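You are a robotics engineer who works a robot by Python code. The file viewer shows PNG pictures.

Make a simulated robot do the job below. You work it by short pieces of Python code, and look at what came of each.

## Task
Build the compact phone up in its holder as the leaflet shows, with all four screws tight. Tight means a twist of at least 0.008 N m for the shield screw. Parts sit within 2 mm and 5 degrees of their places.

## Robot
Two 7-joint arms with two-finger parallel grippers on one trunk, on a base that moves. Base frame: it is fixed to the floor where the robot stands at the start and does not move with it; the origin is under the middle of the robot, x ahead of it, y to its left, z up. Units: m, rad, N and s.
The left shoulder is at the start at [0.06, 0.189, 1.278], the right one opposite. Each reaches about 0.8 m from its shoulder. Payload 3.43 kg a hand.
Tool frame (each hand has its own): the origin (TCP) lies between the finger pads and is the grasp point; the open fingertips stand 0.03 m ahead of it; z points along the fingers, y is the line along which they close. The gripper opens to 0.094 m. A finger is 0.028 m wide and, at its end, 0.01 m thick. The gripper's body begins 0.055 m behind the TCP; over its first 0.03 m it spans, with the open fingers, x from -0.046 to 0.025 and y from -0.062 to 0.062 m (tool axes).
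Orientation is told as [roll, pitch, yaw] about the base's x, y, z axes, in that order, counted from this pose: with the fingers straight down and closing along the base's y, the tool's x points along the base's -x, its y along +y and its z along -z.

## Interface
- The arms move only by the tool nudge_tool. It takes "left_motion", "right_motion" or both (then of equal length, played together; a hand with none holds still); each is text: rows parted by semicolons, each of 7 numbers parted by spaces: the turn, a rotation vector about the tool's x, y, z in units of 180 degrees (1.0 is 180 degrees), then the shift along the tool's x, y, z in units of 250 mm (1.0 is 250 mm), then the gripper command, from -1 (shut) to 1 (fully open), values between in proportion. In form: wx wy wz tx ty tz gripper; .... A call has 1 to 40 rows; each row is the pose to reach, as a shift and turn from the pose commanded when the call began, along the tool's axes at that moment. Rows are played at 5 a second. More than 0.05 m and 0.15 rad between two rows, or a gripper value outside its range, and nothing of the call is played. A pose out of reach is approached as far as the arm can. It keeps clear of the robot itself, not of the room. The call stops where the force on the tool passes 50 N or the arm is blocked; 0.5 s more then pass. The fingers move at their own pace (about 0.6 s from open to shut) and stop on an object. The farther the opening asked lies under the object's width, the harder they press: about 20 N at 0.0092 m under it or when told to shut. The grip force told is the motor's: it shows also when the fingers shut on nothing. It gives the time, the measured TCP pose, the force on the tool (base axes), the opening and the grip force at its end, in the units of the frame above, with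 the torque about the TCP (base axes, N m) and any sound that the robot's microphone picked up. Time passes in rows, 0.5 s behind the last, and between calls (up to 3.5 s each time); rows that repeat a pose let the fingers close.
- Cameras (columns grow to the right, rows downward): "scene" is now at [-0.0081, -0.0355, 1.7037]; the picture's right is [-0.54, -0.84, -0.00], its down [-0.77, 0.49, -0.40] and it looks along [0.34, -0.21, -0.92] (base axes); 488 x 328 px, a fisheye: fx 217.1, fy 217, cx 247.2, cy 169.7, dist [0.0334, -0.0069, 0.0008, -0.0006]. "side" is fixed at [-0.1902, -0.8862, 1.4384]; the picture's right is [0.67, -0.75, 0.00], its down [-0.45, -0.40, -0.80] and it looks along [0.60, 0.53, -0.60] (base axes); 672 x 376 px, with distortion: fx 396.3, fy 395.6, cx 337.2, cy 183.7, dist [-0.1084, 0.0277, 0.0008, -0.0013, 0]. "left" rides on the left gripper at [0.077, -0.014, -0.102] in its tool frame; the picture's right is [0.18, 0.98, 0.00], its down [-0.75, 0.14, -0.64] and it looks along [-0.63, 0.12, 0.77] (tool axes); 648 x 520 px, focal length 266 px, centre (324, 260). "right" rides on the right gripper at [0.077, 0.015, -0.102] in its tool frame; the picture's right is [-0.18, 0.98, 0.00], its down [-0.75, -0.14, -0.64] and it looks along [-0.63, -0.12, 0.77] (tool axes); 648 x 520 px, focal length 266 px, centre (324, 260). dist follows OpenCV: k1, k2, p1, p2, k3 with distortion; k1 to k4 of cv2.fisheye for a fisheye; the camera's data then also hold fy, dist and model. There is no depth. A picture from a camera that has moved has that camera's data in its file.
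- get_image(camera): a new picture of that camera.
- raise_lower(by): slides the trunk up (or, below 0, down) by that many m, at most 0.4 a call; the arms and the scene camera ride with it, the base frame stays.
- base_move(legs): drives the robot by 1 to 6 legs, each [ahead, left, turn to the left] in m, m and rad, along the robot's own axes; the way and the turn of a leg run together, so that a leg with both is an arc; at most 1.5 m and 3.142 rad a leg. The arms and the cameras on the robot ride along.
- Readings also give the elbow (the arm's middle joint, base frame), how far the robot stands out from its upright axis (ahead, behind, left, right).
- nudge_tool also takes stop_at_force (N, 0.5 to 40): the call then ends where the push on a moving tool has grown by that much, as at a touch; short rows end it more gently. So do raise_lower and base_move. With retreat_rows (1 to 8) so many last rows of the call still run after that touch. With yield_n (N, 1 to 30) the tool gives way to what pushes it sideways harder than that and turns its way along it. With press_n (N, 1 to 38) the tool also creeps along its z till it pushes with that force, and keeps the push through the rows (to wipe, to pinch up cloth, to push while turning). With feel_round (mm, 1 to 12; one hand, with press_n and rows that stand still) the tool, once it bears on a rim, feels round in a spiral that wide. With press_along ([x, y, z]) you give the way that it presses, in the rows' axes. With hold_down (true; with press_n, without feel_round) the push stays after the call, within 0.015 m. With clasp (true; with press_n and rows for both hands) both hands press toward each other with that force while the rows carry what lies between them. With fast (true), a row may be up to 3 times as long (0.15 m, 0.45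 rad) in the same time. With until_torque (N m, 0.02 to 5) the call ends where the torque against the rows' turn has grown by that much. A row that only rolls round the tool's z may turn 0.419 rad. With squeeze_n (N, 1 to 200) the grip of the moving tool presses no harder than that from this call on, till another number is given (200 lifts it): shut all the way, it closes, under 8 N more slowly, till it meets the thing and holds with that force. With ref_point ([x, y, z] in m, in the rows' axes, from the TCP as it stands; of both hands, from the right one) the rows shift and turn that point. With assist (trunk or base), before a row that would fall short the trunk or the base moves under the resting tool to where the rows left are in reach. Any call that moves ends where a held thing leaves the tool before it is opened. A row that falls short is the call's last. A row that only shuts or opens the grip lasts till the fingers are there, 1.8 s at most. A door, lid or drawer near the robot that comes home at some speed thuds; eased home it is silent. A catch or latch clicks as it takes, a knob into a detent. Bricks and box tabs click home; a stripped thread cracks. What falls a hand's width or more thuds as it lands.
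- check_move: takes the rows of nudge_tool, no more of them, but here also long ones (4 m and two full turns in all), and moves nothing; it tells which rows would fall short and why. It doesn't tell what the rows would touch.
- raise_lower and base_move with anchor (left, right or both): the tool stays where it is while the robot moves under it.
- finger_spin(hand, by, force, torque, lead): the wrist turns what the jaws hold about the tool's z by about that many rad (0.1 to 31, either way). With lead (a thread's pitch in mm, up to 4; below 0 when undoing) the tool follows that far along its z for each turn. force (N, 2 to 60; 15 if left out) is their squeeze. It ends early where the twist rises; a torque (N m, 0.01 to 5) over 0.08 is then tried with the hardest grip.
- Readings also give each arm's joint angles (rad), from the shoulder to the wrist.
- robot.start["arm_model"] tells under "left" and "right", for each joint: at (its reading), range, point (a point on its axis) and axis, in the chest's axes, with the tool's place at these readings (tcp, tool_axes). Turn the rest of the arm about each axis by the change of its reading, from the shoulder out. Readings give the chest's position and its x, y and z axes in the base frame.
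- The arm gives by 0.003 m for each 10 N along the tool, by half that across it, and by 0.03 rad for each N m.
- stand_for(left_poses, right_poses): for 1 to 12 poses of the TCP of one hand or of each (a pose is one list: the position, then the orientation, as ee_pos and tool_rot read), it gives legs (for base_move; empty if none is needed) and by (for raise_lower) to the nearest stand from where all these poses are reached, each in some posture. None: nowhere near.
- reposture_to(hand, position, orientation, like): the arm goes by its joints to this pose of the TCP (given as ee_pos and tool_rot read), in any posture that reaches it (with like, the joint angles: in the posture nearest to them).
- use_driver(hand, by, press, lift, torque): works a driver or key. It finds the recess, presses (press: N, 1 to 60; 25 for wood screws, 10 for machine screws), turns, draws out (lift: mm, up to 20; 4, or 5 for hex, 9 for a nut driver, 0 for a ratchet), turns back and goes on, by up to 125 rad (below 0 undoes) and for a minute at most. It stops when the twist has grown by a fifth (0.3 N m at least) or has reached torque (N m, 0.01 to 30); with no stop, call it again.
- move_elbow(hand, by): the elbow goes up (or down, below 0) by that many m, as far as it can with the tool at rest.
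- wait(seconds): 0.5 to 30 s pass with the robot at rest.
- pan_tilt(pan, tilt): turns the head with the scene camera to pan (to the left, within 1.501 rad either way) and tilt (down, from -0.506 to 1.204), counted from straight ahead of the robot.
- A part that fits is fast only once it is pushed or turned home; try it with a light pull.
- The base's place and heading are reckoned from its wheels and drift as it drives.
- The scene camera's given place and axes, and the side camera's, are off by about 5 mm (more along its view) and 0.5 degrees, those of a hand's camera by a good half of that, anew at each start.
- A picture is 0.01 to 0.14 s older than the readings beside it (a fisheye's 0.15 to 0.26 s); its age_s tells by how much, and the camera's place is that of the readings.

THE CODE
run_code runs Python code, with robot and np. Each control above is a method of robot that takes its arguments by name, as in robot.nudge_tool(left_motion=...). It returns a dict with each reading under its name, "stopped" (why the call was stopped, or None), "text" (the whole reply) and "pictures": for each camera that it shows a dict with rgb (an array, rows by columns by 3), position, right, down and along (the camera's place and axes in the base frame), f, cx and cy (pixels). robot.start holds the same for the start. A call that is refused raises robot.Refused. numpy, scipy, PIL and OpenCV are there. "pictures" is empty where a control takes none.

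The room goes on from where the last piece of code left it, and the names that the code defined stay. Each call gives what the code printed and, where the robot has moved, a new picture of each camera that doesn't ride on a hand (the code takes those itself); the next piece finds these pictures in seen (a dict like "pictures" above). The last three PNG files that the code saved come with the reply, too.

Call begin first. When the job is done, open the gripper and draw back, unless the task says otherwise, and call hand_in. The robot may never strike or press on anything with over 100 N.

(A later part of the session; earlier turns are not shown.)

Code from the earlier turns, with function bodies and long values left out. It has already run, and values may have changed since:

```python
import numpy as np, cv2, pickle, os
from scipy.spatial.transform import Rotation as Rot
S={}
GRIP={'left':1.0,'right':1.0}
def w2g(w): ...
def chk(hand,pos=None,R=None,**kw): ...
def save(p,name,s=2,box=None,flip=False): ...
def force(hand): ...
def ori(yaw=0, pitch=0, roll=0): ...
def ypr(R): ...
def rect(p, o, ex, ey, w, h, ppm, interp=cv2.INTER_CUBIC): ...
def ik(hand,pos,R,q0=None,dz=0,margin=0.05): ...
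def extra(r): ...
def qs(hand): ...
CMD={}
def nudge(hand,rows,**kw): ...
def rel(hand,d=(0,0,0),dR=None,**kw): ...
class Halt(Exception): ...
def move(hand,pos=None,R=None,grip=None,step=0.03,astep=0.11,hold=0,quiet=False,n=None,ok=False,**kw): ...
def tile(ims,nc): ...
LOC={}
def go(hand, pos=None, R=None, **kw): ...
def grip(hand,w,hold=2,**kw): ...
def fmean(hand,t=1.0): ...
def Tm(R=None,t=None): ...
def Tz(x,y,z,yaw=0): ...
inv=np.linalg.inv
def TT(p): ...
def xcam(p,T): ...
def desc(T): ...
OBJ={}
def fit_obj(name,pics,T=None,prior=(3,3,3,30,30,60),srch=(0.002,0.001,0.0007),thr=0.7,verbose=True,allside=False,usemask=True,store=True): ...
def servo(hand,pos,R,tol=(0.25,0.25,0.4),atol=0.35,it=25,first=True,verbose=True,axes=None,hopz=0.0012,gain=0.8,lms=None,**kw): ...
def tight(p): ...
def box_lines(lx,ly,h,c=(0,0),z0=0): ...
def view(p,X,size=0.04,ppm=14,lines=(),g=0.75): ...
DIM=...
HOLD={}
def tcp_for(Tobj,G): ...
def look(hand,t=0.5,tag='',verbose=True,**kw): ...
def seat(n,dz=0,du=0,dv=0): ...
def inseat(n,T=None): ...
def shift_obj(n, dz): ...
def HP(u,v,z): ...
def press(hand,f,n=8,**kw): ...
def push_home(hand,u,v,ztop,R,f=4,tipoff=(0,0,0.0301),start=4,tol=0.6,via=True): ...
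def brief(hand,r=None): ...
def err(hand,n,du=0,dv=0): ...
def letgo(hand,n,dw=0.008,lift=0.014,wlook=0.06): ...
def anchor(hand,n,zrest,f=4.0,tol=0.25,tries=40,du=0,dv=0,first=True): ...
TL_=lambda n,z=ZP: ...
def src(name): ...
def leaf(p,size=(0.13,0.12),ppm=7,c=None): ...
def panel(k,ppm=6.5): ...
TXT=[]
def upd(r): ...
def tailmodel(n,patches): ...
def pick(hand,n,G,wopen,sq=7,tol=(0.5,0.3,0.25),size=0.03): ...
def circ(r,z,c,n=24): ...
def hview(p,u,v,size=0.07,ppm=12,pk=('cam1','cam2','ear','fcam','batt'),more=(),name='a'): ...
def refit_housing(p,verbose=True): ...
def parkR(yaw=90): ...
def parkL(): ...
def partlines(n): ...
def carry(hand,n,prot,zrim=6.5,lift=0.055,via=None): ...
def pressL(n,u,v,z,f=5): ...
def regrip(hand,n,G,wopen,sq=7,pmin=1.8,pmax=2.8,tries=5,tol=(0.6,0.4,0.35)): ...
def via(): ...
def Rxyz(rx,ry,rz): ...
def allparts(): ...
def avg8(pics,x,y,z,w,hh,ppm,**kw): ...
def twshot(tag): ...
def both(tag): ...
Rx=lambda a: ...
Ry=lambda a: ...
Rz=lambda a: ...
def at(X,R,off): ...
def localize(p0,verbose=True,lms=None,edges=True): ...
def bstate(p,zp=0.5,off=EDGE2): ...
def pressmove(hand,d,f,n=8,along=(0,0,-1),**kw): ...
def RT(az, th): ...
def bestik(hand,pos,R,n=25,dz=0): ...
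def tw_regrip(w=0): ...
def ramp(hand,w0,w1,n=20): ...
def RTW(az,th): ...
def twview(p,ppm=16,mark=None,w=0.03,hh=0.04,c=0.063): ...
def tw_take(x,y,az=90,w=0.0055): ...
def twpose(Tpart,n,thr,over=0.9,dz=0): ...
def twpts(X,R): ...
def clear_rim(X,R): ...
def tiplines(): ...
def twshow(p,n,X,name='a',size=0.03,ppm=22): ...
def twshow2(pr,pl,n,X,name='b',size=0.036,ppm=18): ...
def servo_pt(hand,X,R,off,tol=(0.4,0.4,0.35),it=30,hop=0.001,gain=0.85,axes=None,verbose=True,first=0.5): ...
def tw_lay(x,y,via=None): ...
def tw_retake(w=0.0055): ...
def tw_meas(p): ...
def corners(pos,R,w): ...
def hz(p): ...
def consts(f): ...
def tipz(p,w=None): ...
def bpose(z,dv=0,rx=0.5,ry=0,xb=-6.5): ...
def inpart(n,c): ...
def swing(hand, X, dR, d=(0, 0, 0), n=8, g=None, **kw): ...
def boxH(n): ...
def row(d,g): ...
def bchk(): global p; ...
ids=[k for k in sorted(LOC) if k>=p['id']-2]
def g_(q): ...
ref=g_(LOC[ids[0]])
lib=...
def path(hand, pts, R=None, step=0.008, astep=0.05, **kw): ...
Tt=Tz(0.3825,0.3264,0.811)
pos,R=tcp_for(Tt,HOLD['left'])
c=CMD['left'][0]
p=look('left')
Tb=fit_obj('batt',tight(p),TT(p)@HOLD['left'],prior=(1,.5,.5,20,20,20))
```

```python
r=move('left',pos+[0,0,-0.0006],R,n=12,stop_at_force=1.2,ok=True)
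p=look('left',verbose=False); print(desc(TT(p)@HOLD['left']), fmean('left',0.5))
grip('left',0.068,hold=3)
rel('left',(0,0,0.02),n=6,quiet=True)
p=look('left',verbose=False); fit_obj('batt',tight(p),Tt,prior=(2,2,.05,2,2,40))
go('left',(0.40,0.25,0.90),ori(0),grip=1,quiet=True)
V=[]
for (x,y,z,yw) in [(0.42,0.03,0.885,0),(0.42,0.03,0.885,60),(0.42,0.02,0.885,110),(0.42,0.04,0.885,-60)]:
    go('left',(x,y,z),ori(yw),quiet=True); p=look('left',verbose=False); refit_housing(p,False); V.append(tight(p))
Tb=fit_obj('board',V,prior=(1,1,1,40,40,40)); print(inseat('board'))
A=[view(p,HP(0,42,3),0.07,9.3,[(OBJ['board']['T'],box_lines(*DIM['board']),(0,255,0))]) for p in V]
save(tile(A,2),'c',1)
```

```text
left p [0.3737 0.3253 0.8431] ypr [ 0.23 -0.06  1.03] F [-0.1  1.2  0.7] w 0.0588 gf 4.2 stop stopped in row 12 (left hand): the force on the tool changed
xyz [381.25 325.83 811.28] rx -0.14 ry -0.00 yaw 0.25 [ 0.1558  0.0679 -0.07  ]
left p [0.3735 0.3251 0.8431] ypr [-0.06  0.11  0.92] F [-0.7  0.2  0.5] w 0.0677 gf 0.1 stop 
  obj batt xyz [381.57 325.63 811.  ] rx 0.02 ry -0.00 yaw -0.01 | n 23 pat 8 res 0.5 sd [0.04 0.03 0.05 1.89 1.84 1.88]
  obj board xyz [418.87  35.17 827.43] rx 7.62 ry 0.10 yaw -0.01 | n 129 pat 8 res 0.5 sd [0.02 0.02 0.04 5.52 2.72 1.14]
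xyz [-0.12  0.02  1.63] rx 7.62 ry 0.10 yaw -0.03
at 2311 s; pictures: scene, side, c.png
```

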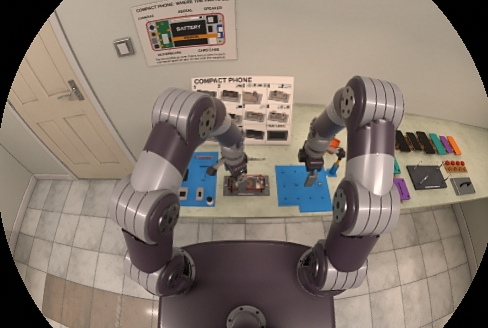

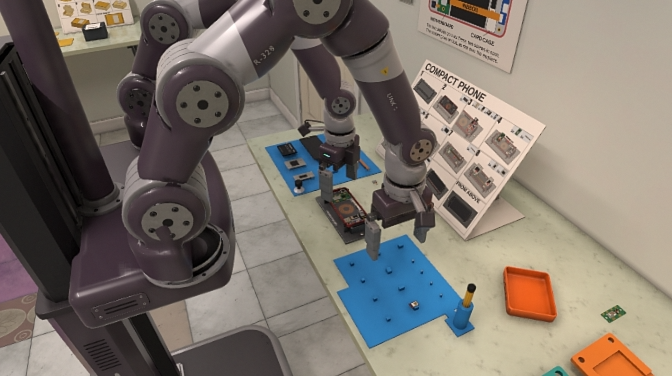

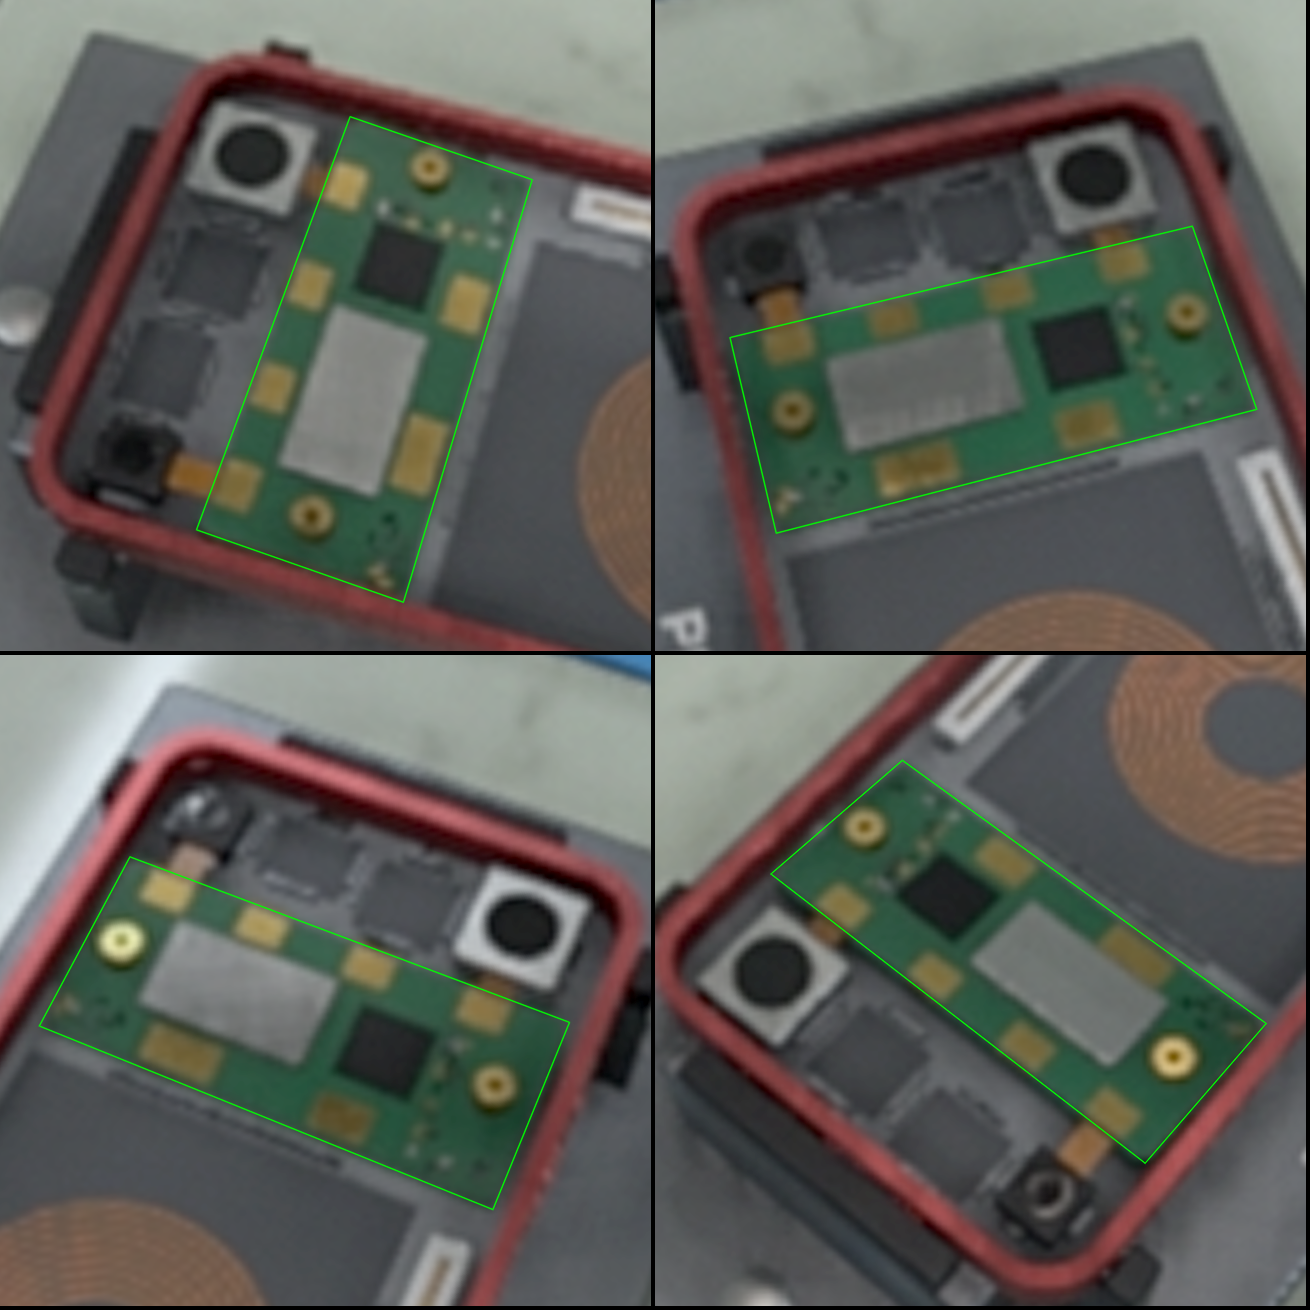

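```python
Tb=OBJ['board']['T']; VB=[xcam(q,inv(Tb)) for q in V]
A=[]
for z in (0.85,2.64):
    o=np.array([0,0,z/1e3]); ims=[rect(q,o,np.array([1.,0,0]),np.array([0,-1.,0]),0.06,0.03,20).astype(float) for q in VB]
    M=np.mean(ims,0).astype(np.uint8).copy()
    for k in range(-30,31,5):
        cv2.line(M,(600+k*20,0),(600+k*20,12),(255,255,0),1); cv2.putText(M,str(k),(590+k*20,28),0,0.45,(255,255,0),1)
    for k in range(-15,16,5):
        cv2.line(M,(0,300-k*20),(12,300-k*20),(255,255,0),1); cv2.putText(M,str(k),(15,305-k*20),0,0.45,(255,255,0),1)
    A.append(M)
save(tile(A,1),'c',1)
RH=Rx(40)@ori(90); offH=np.array([0.014,0,0.0301])
posH=at(HP(0,-30,0),RH,offH); print(posH, RH@[1,0,0], RH@[0,0,1])
print(ik('right',posH,RH)); print(qs('right'))
print(chk('right',posH+[0,0,0.02],RH))
```

```text
[ 0.4191 -0.0399  0.8579] [-0.     -0.766  -0.6428] [ 0.      0.6428 -0.766 ]
(array([-0.0414,  0.5433,  0.7503,  1.5338,  1.2532,  0.7439, -2.6701]), np.float64(0.00036118602674727746), np.float64(0.0002548682171325334))
[ 0.08   0.461  0.271  1.927 -0.005  0.483 -1.651]
every row is in reach
at 2311 s; pictures: scene, side, c.png
```

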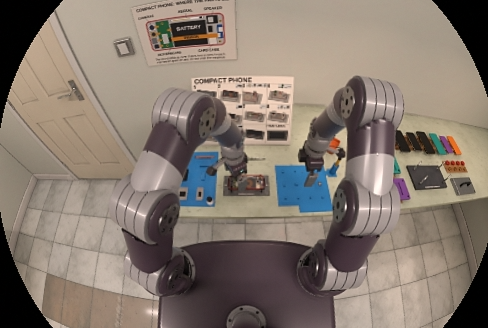

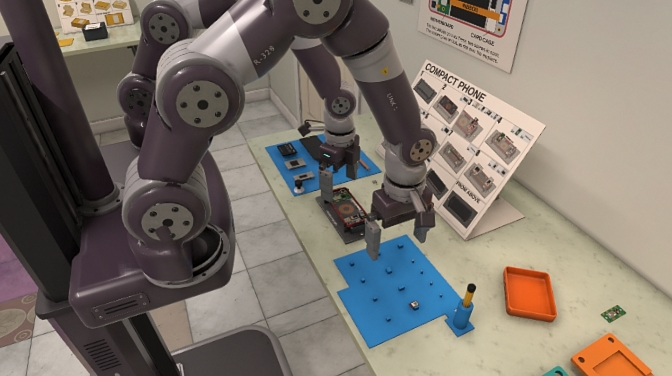

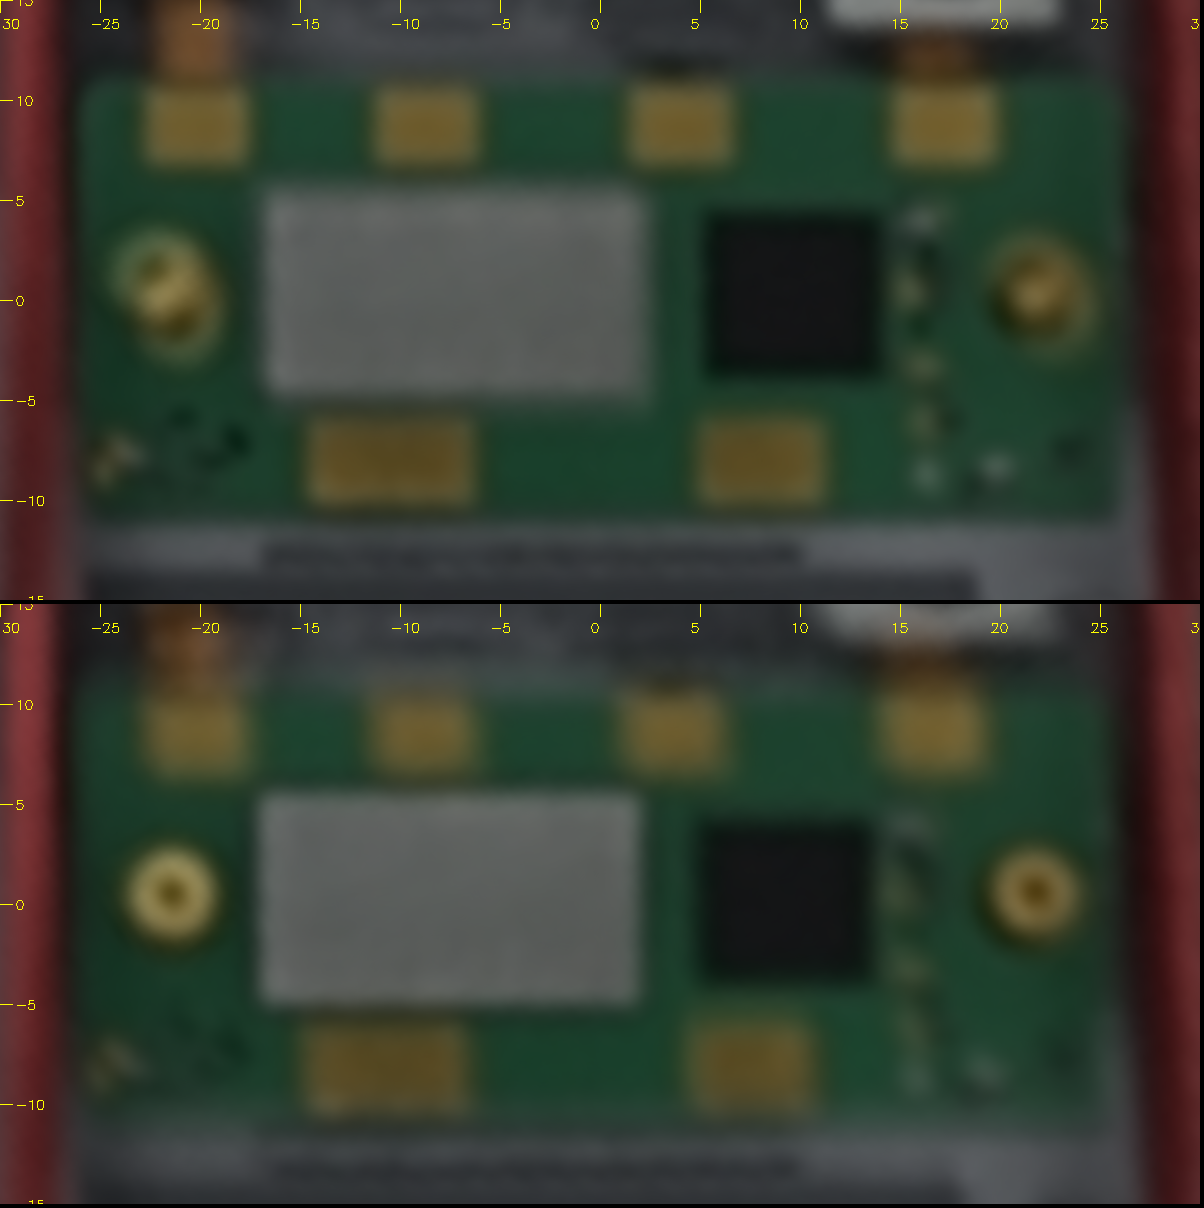

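```python
go('left',(0.42,0.13,0.92),ori(0),quiet=True)
go('right',(0.419,-0.09,0.90),ori(90),grip=-1,quiet=True); grip('right',0,hold=3,squeeze_n=200)
p=look('right'); refit_housing(p)
posH=at(HP(0,-29,0),RH,offH)
go('right',posH+[0,0,0.02],RH,astep=0.09)
try:
    p=look('right'); print(hz(p))
except Exception as e: print('ERR',e)
save(p,'b',2)
go('left',(0.42,0.06,0.895),ori(0),quiet=True); pl=look('left'); save(pl,'c',2)
```

```text
right p [ 0.4154 -0.0894  0.9038] ypr [90.18 -0.29  0.23] F [-0.9  0.1  0.5] w 0.0005 gf 15.8 stop 
  loc right 1493 n 160 med 0.11 d [-0.26 -0.61  0.21 -0.21 -0.94  0.62] sd [0.05 0.05 0.05] tcp [415.7  -88.12 903.44] [90.12 -0.35  0.3 ]
  housing xyz [419.02  -1.06 825.8 ] rx 0.00 ry 0.00 yaw 0.02 n 7
right p [ 0.4206 -0.0394  0.8783] ypr [90.53 40.16 -0.57] F [-0.1  0.3  0.5] w 0.0005 gf 15.6 stop 
  loc right 1494 n 46 med 0.13 d [-0.06  0.33 -0.69 -0.46  0.08 -0.58] sd [0.06 0.05 0.03] tcp [419.97 -38.24 879.11] [90.51 40.22 -0.71]
xyz [419.11  -1.06 825.39] rx -0.43 ry -0.14 yaw 0.06
  loc left 1495 n 122 med 0.07 d [-0.74  0.99 -0.47 -0.11  0.14  1.76] sd [0.04 0.04 0.03] tcp [419.75  59.98 896.89] [-0.1   0.14  0.22]
at 2320 s; pictures: scene, side, b.png, c.png
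```

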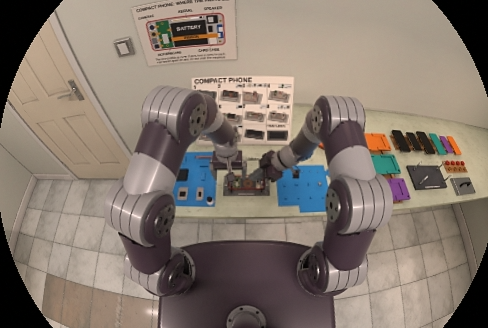

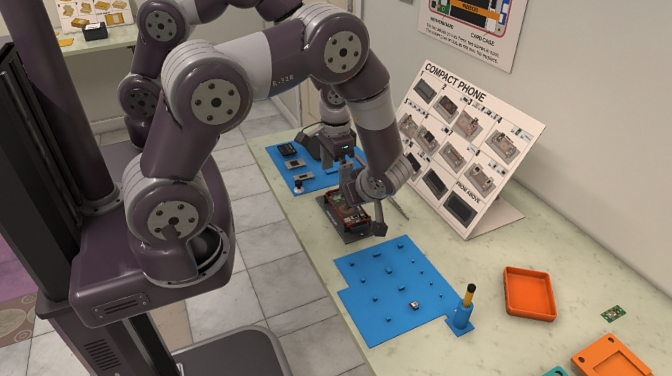

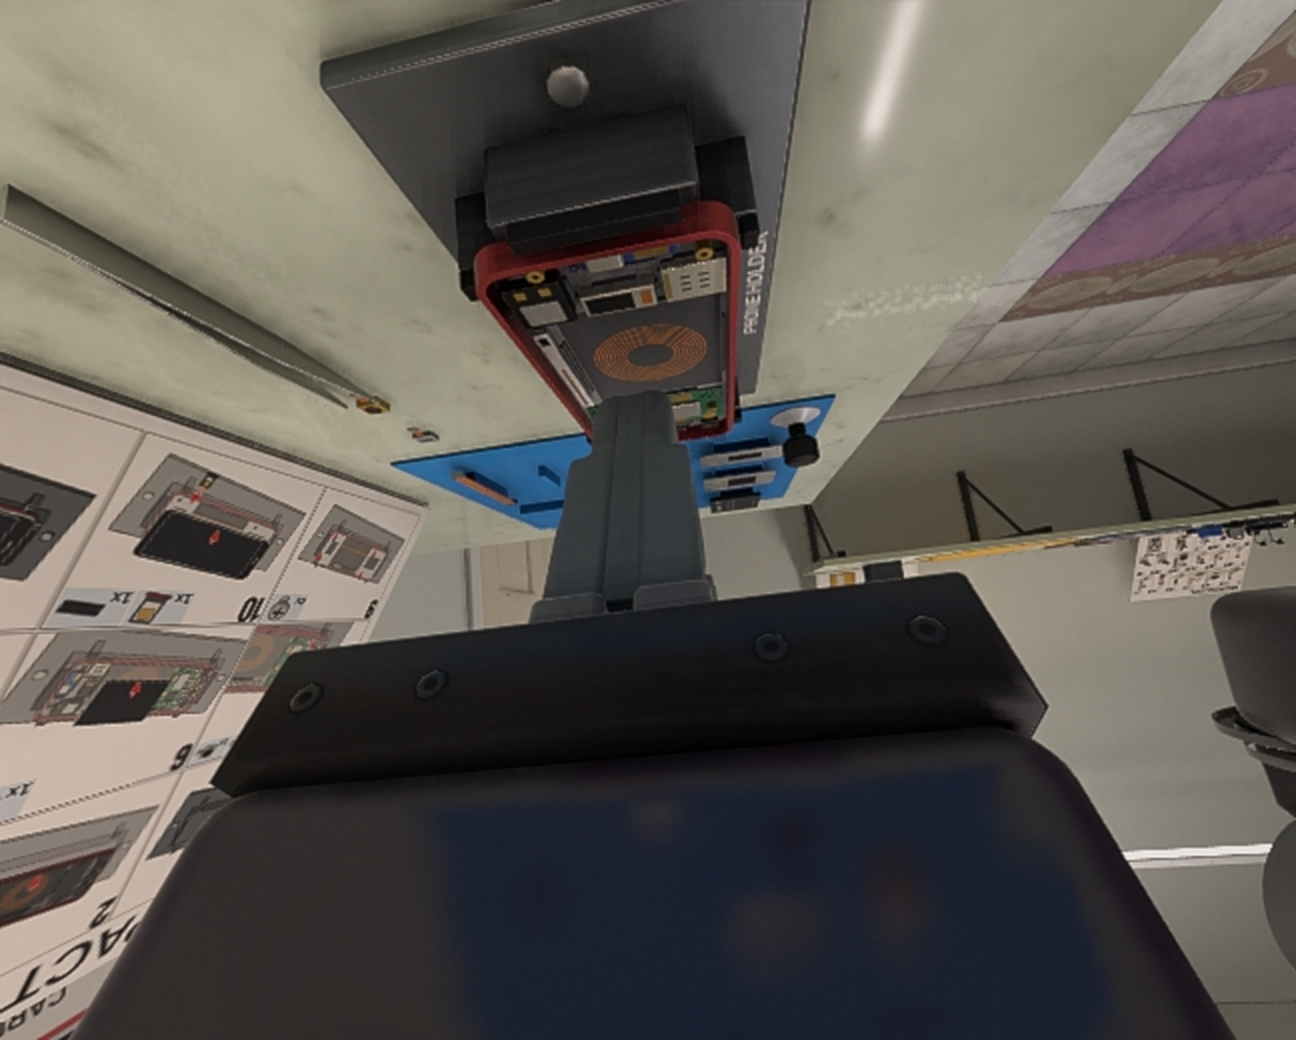

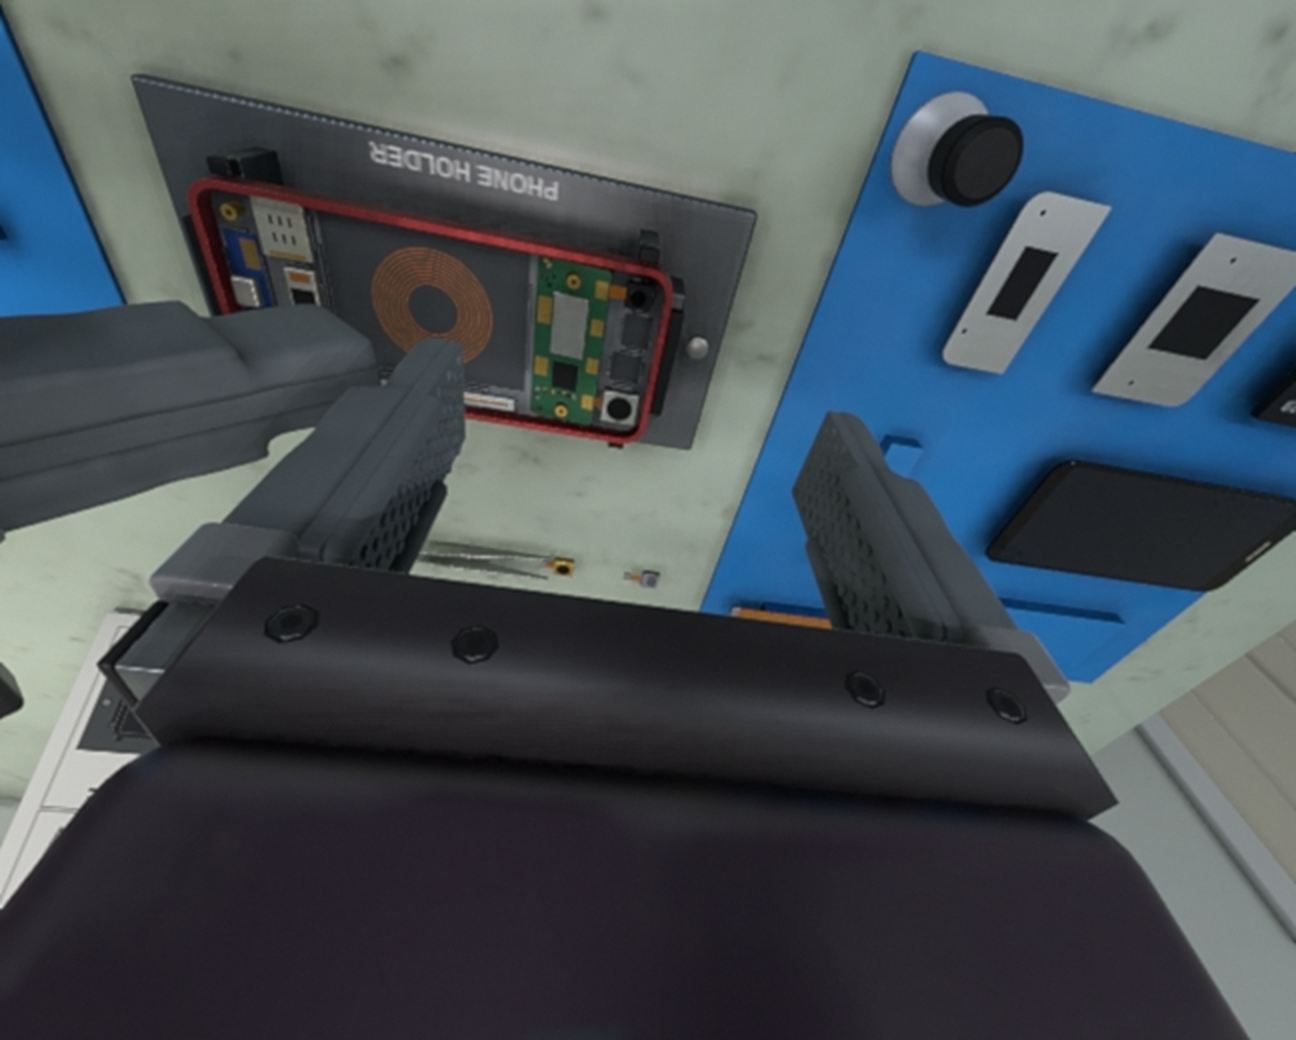

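```python
go('left',(0.42,0.08,0.90),ori(0),grip=w2g(0.0145),quiet=True)
lib=r'''
def holdR(f=12,v=-29,u=0):
    posH=at(HP(u,v,0),RH,offH)
    go('right',posH+[0,0,0.003],RH,step=0.004,quiet=True)
    p=look('right',verbose=False)
    r=move('right',posH+[0,0,-0.004],RH,n=10,stop_at_force=2,ok=True,quiet=True)
    p=look('right',verbose=False); print('  touch corner',np.round((inv(OBJ['housing']['T'])@TT(p)@np.r_[offH,1])[:3]*1e3,2),bool(r['stopped']))
    if not r['stopped']: raise Halt('no touch')
    a=CMD['right'][1].T@[0,0,-1.]
    r=nudge('right',[np.r_[np.zeros(6),-1]]*8,press_n=f,press_along=[float(x) for x in a],hold_down=True)
    print('  hold',np.round(fmean('right',0.6),1),extra(r)); return r
def freeR():
    p=look('right',verbose=False); F=force('right')
    r=rel('right',(0,0,0.006),n=8,quiet=True); rel('right',(0,0,0.02),n=5,quiet=True)
'''
open('lib21.py','a').write(lib); exec(lib)
r=holdR(12)
p=look('left'); refit_housing(p); print(hz(p)); fit_obj('board',tight(p),prior=(1,1,.3,10,10,10)); print(inseat('board')); print(force('right'))
```

```text
right p [ 0.4191 -0.0385  0.8589] ypr [89.95 39.76  0.17] F [ 0.7 -0.7 -0.2] w 0.0005 gf 15.9 stop stopped in row 6 (right hand): the force on the tool changed
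  touch corner [  0.67 -28.84   0.52] True
  >> right_still pressing with: 12
  >> right_still pressing with: 12
  hold [-2.   1.2 12.2] ['right_still pressing with: 12']
  >> right_still pressing with: 12
  loc left 1498 n 132 med 0.08 d [ 0.4   0.62 -0.18 -1.58 -0.1   2.22] sd [0.04 0.04 0.02] tcp [418.56  79.99 901.08] [-0.18  0.17 -0.  ]
  housing xyz [419.12  -1.28 825.8 ] rx 0.00 ry 0.00 yaw 0.02 n 21
xyz [419.1   -1.29 825.74] rx 0.10 ry 0.21 yaw 0.02
  obj board xyz [418.93  35.12 827.29] rx 7.60 ry 0.02 yaw 0.06 | n 31 pat 2 res 0.5 sd [0.12 0.1  0.25 7.36 5.43 2.71]
xyz [-0.08 -0.05  1.49] rx 7.60 ry 0.02 yaw 0.05
[-2.1859  1.0109 12.3   ]
at 2329 s; pictures: scene, side
```

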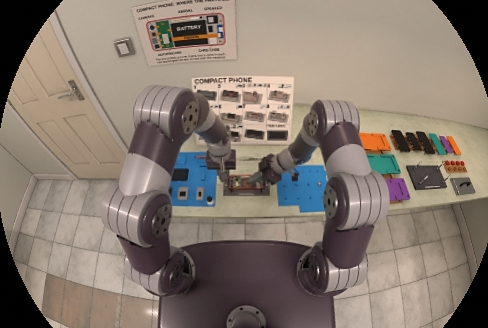

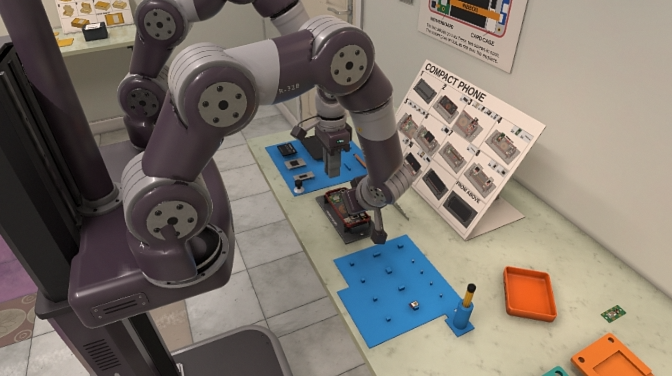

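```python
import re
_extra0=extra if '_extra0' not in globals() else _extra0
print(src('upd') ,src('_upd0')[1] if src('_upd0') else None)
offT=np.array([0,0,0.0301]); RB=Rx(5)@ori(0)
posB=at(HP(-4.5,36.45,3.0),RB,offT)
print(chk('left',posB,RB))
go('left',posB+[0,0,0.012],RB,step=0.01)
p=servo('left',posB+[0,0,0.004],RB,tol=(0.6,0.4,0.6),atol=0.35); refit_housing(p)
fit_obj('board',tight(p),prior=(1,1,.3,10,10,10)); print(inseat('board')); print(np.round(tipz(p),2)); print(force('right'))
save(p,'c',4,box=(160,110,500,300))
```

```text
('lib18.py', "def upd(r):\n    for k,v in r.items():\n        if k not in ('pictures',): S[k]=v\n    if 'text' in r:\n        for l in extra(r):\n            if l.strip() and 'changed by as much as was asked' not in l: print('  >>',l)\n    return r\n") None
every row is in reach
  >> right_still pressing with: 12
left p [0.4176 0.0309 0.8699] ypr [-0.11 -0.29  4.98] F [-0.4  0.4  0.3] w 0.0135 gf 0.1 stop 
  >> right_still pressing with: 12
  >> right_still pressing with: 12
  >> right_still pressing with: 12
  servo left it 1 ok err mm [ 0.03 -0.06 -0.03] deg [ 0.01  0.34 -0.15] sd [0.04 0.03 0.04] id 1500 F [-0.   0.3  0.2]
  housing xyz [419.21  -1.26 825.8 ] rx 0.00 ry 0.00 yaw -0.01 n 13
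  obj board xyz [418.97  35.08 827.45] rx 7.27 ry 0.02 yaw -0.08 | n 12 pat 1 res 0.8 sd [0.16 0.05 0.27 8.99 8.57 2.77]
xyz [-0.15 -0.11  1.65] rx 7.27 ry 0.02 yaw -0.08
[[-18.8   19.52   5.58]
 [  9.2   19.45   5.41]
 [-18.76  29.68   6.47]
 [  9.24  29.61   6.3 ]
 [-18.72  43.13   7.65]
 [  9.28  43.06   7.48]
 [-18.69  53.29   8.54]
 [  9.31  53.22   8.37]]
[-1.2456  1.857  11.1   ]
at 2333 s; pictures: scene, side, c.png
```

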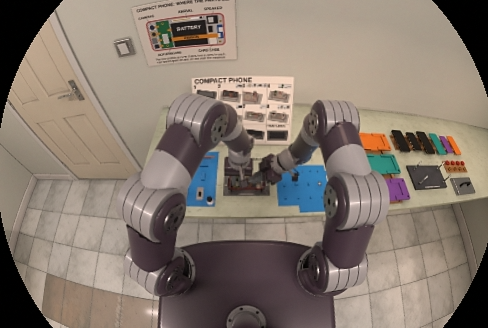

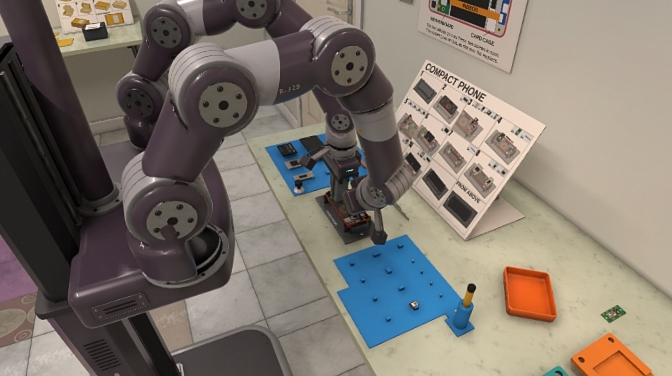

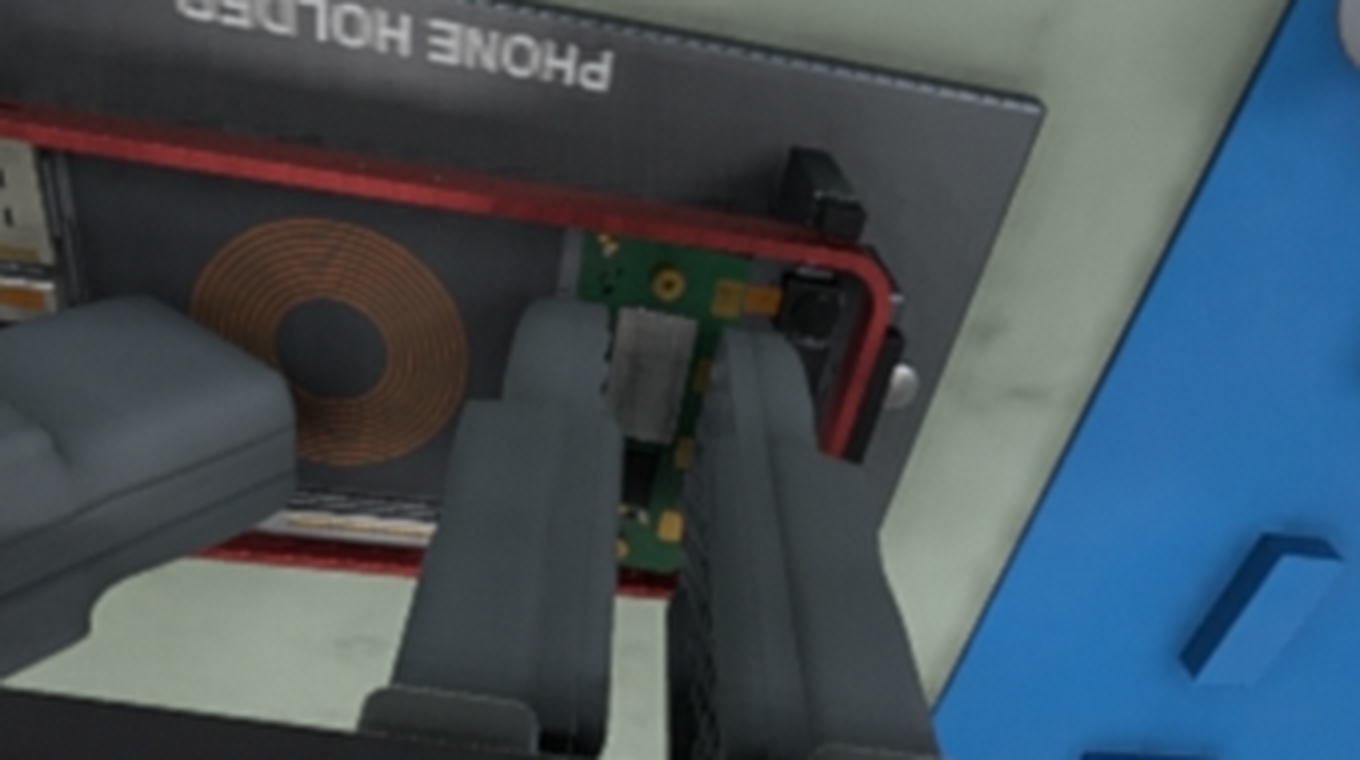

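```python
def upd(r):
    for k,v in r.items():
        if k not in ('pictures',): S[k]=v
    if 'text' in r:
        TXT.append((S.get('time'),r['text']))
        for l in extra(r):
            if l.strip() and 'changed by as much as was asked' not in l and 'still pressing' not in l: print('  >>',l)
    return r
r=move('left',posB+[0.0003,0,-0.0003],CMD['left'][1],n=8,stop_at_force=1.2,ok=True)
p=look('left',verbose=False); refit_housing(p,False)
fit_obj('board',tight(p),prior=(1,1,.3,10,10,10)); print(inseat('board')); print(np.round(tipz(p),2)); print(np.round(inpart('board',tipz(p)),2)); print(fmean('left',0.6))
```

```text
left p [0.4134 0.0324 0.8584] ypr [-0.11 -0.29  4.98] F [0.5 0.2 0.2] w 0.0135 gf 0.2 stop stopped in row 8 (left hand): the force on the tool changed 
  obj board xyz [418.88  35.04 827.5 ] rx 6.90 ry -0.03 yaw 0.06 | n 10 pat 1 res 0.8 sd [0.16 0.06 0.27 8.92 8.41 2.78]
xyz [-0.22 -0.05  1.7 ] rx 6.90 ry -0.03 yaw 0.10
[[-19.73  19.94   1.69]
 [  8.27  19.88   1.55]
 [-19.7   30.1    2.59]
 [  8.3   30.04   2.45]
 [-19.67  43.55   3.78]
 [  8.33  43.49   3.64]
 [-19.64  53.71   4.67]
 [  8.36  53.65   4.54]]
[[-19.43 -16.31   1.98]
 [  8.57 -16.43   1.84]
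 [-19.39  -6.11   1.65]
 [  8.61  -6.24   1.51]
 [-19.33   7.38   1.21]
 [  8.67   7.26   1.08]
 [-19.29  17.58   0.88]
 [  8.71  17.45   0.75]]
[0.2487 0.1302 0.15  ]
at 2336 s; pictures: scene, side
```

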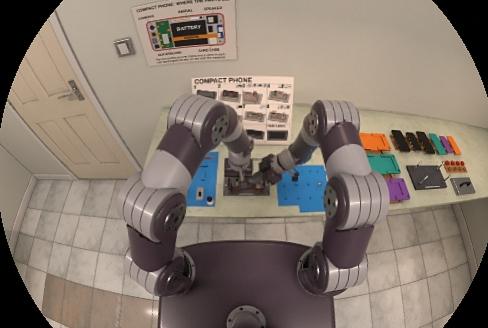

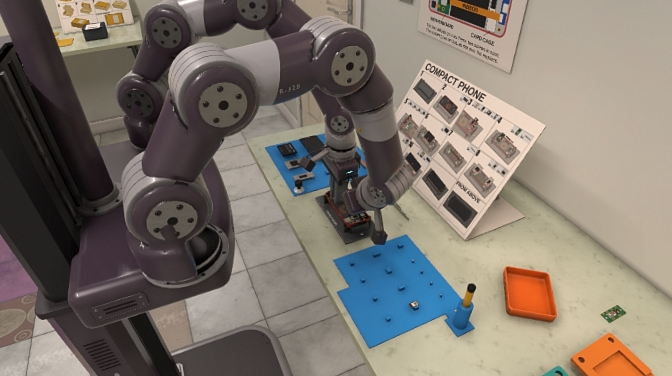

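```python
c,Rc=CMD['left']
rows=[row((0,-0.15,0),-1),row((0,-0.35,-0.1),-1)]+[row((0,-0.35,-0.15),-1)]*5
r=nudge('left',rows,squeeze_n=4); brief('left')
p=look('left',verbose=False); refit_housing(p,False)
fit_obj('board',tight(p),prior=(.5,.5,.3,30,10,10)); print(inseat('board')); print(np.round(tipz(p),2)[2:6]); print(np.round(inpart('board',tipz(p)),2)[2:6]); print(fmean('left',0.8),force('right'))
save(p,'c',4,box=(160,110,500,300))
```

```text
left p [0.4131 0.0311 0.8583] ypr [-0.11 -0.29  4.98] F [0.6 0.9 2. ] w 0.0098 gf 8.8 stop 
  obj board xyz [418.99  35.1  827.52] rx 6.59 ry -0.01 yaw 0.11 | n 4 pat 1 res 0.0 sd [ 0.16  0.21  0.27 20.35  8.55  7.65]
xyz [-0.13  0.06  1.72] rx 6.59 ry -0.01 yaw 0.14
[[-19.62  31.53   2.27]
 [  8.38  31.48   2.13]
 [-19.6   41.29   3.14]
 [  8.4   41.24   3.  ]]
[[-19.41  -4.83   1.12]
 [  8.59  -4.97   0.99]
 [-19.36   4.96   0.86]
 [  8.64   4.83   0.73]]
[1.2971 0.9034 1.49  ] [-1.791   0.8557 11.6   ]
at 2340 s; pictures: scene, side, c.png
```

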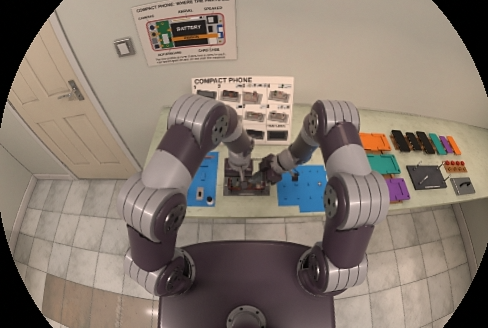

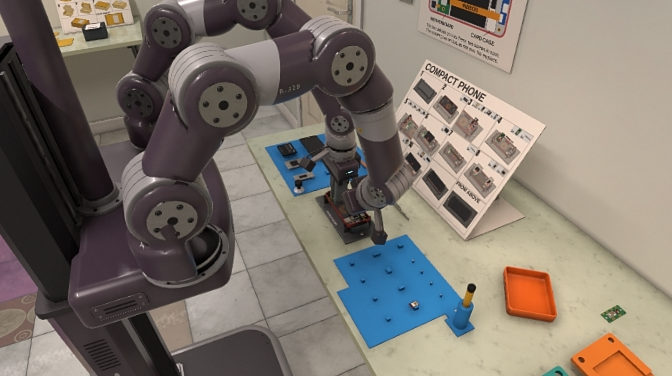

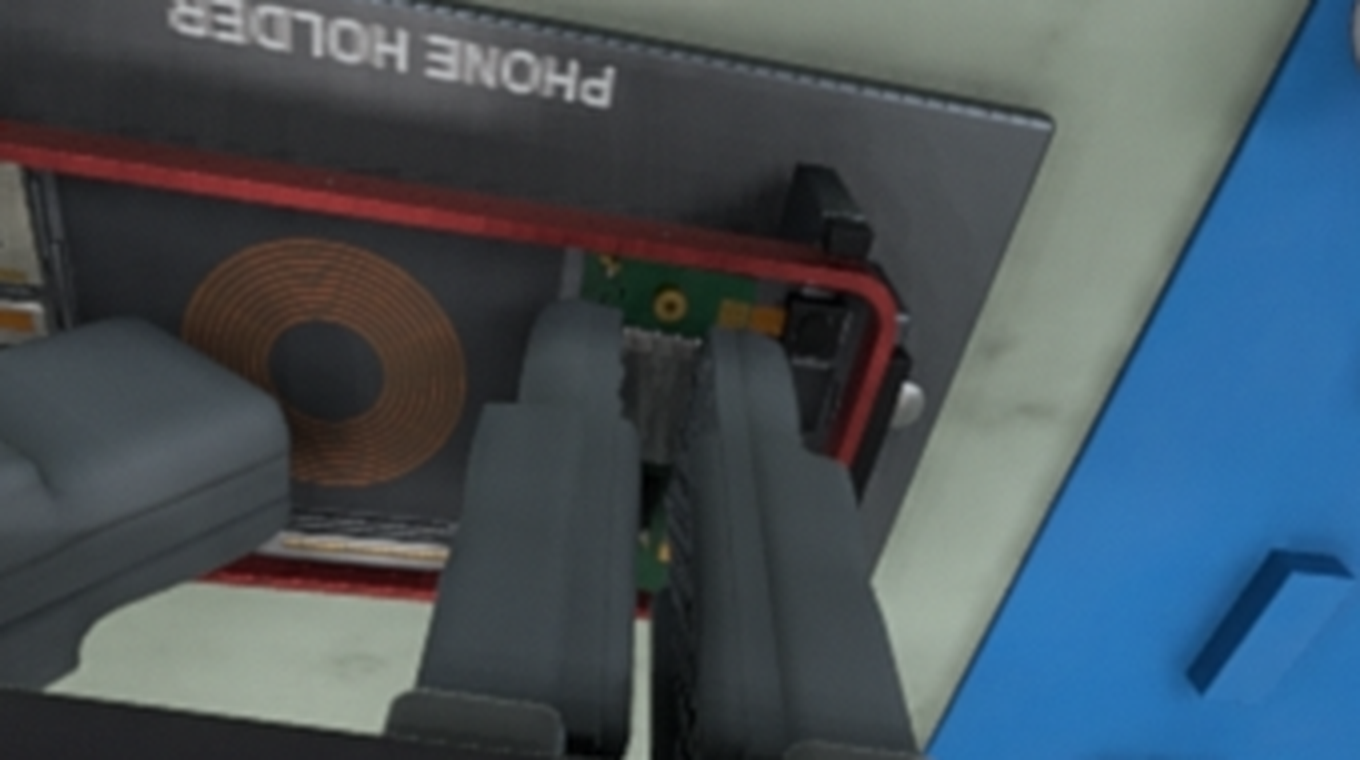

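```python
Gb=inv(TT(p))@OBJ['board']['T']; F=np.array([1.3,0.9,1.5])
for k in range(4):
    c,Rc=CMD['left']; d=np.r_[F[:2]*0.13,1.5]
    r=nudge('left',[row(d*0.33,-1),row(d*0.66,-1),row(d,-1)],stop_at_force=5)
    F=fmean('left',0.6); p=look('left',0,verbose=False)
    e=inv(seat('board'))@TT(p)@Gb
    print(k,desc(e),'F',np.round(F,2),'w',S['left_gripper_width'],'R',np.round(force('right'),1),r['stopped'])
    if r['stopped'] or abs(S['left_gripper_width']-0.0098)>0.0006 or np.abs(F).max()>4: break
    if e[2,3]>0.0068: break
Tb=fit_obj('board',tight(p),TT(p)@Gb,prior=(1,1,1,30,30,20)); print(inseat('board')); print(hz(p))
save(p,'c',4,box=(160,110,500,300))
```

```text
0 xyz [-0.96  0.49  2.14] rx 6.47 ry -0.01 yaw 0.15 F [-0.09 -2.24 -0.09] w 0.0098 R [-1.3  1.6 12. ] None
  >> stopped in row 3 (left hand): the held thing left the tool; the commanded pose is now the measured one
1 xyz [-1.12  1.03  4.08] rx 6.50 ry 0.06 yaw 0.13 F [-0.15  0.42  0.01] w 0.0 R [-0.9  2.  12.5] stopped in row 3 (left hand): the held thing left the tool; the commanded pose is now the measured one
  obj board xyz [417.95  35.34 829.78] rx 6.79 ry 0.00 yaw 0.23 | n 3 pat 1 res 0.1 sd [ 0.47  0.3   0.93 25.25 28.77 11.41]
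xyz [-1.17  0.29  3.98] rx 6.79 ry 0.00 yaw 0.25
xyz [419.22  -1.09 825.93] rx 0.09 ry -0.48 yaw -0.06
at 2344 s; pictures: scene, side, c.png
```

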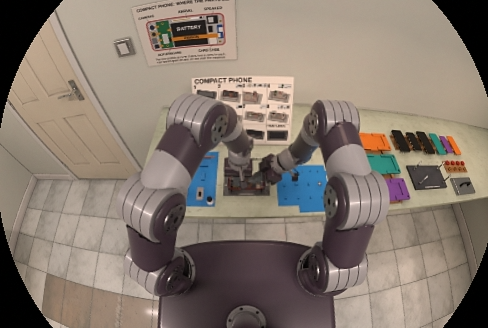

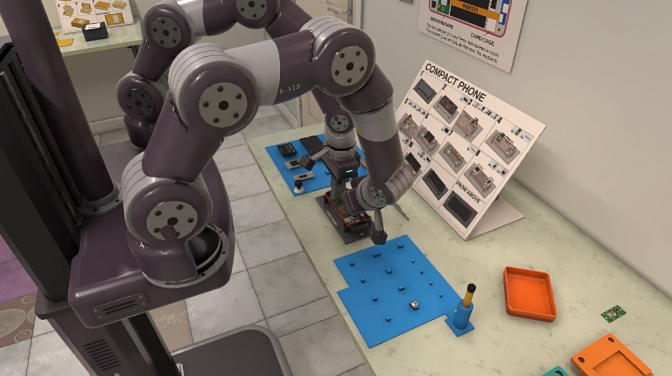

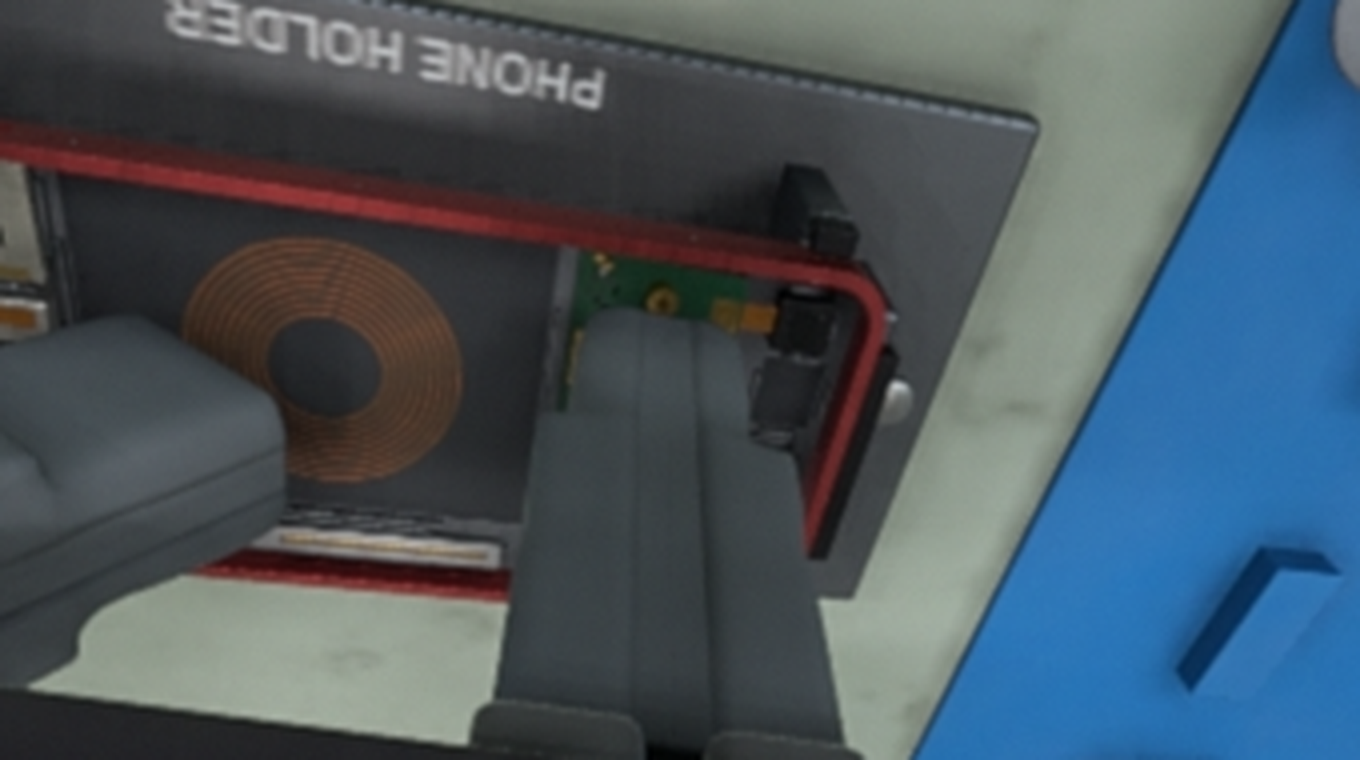

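```python
rel('left',(0,0,0.012),n=6,quiet=True); grip('left',0.07,hold=2)
V=[]; OBJ['board']['T']=seat('board',1.63)@Tm(Rx(7.6),np.zeros(3))
for (x,y,z,yw) in [(0.42,0.045,0.885,0),(0.42,0.05,0.885,-50),(0.42,0.05,0.885,40)]:
    go('left',(x,y,z),ori(yw),quiet=True); p=look('left',verbose=False); refit_housing(p,False); V.append(tight(p))
Tb=fit_obj('board',V,prior=(1,1,1,40,40,40)); print(inseat('board'), force('right'))
A=[view(p,HP(0,42,3),0.07,9.3,[(OBJ['board']['T'],box_lines(*DIM['board']),(0,255,0))]) for p in V]
pr=look('right',0,verbose=False) if 0 else None
save(tile(A,2),'c',1)
```

```text
left p [0.4114 0.0331 0.8732] ypr [-0.11 -0.46  5.21] F [-0.4  2.1 -0.2] w 0.07 gf 0.1 stop 
  obj board xyz [419.    35.57 827.43] rx 7.76 ry 0.16 yaw -0.01 | n 92 pat 6 res 0.6 sd [0.03 0.02 0.07 6.39 3.05 1.38]
xyz [-0.    0.    1.63] rx 7.76 ry 0.16 yaw 0.05 [ 0.0564 -0.6299 10.8   ]
at 2354 s; pictures: scene, side, c.png
```

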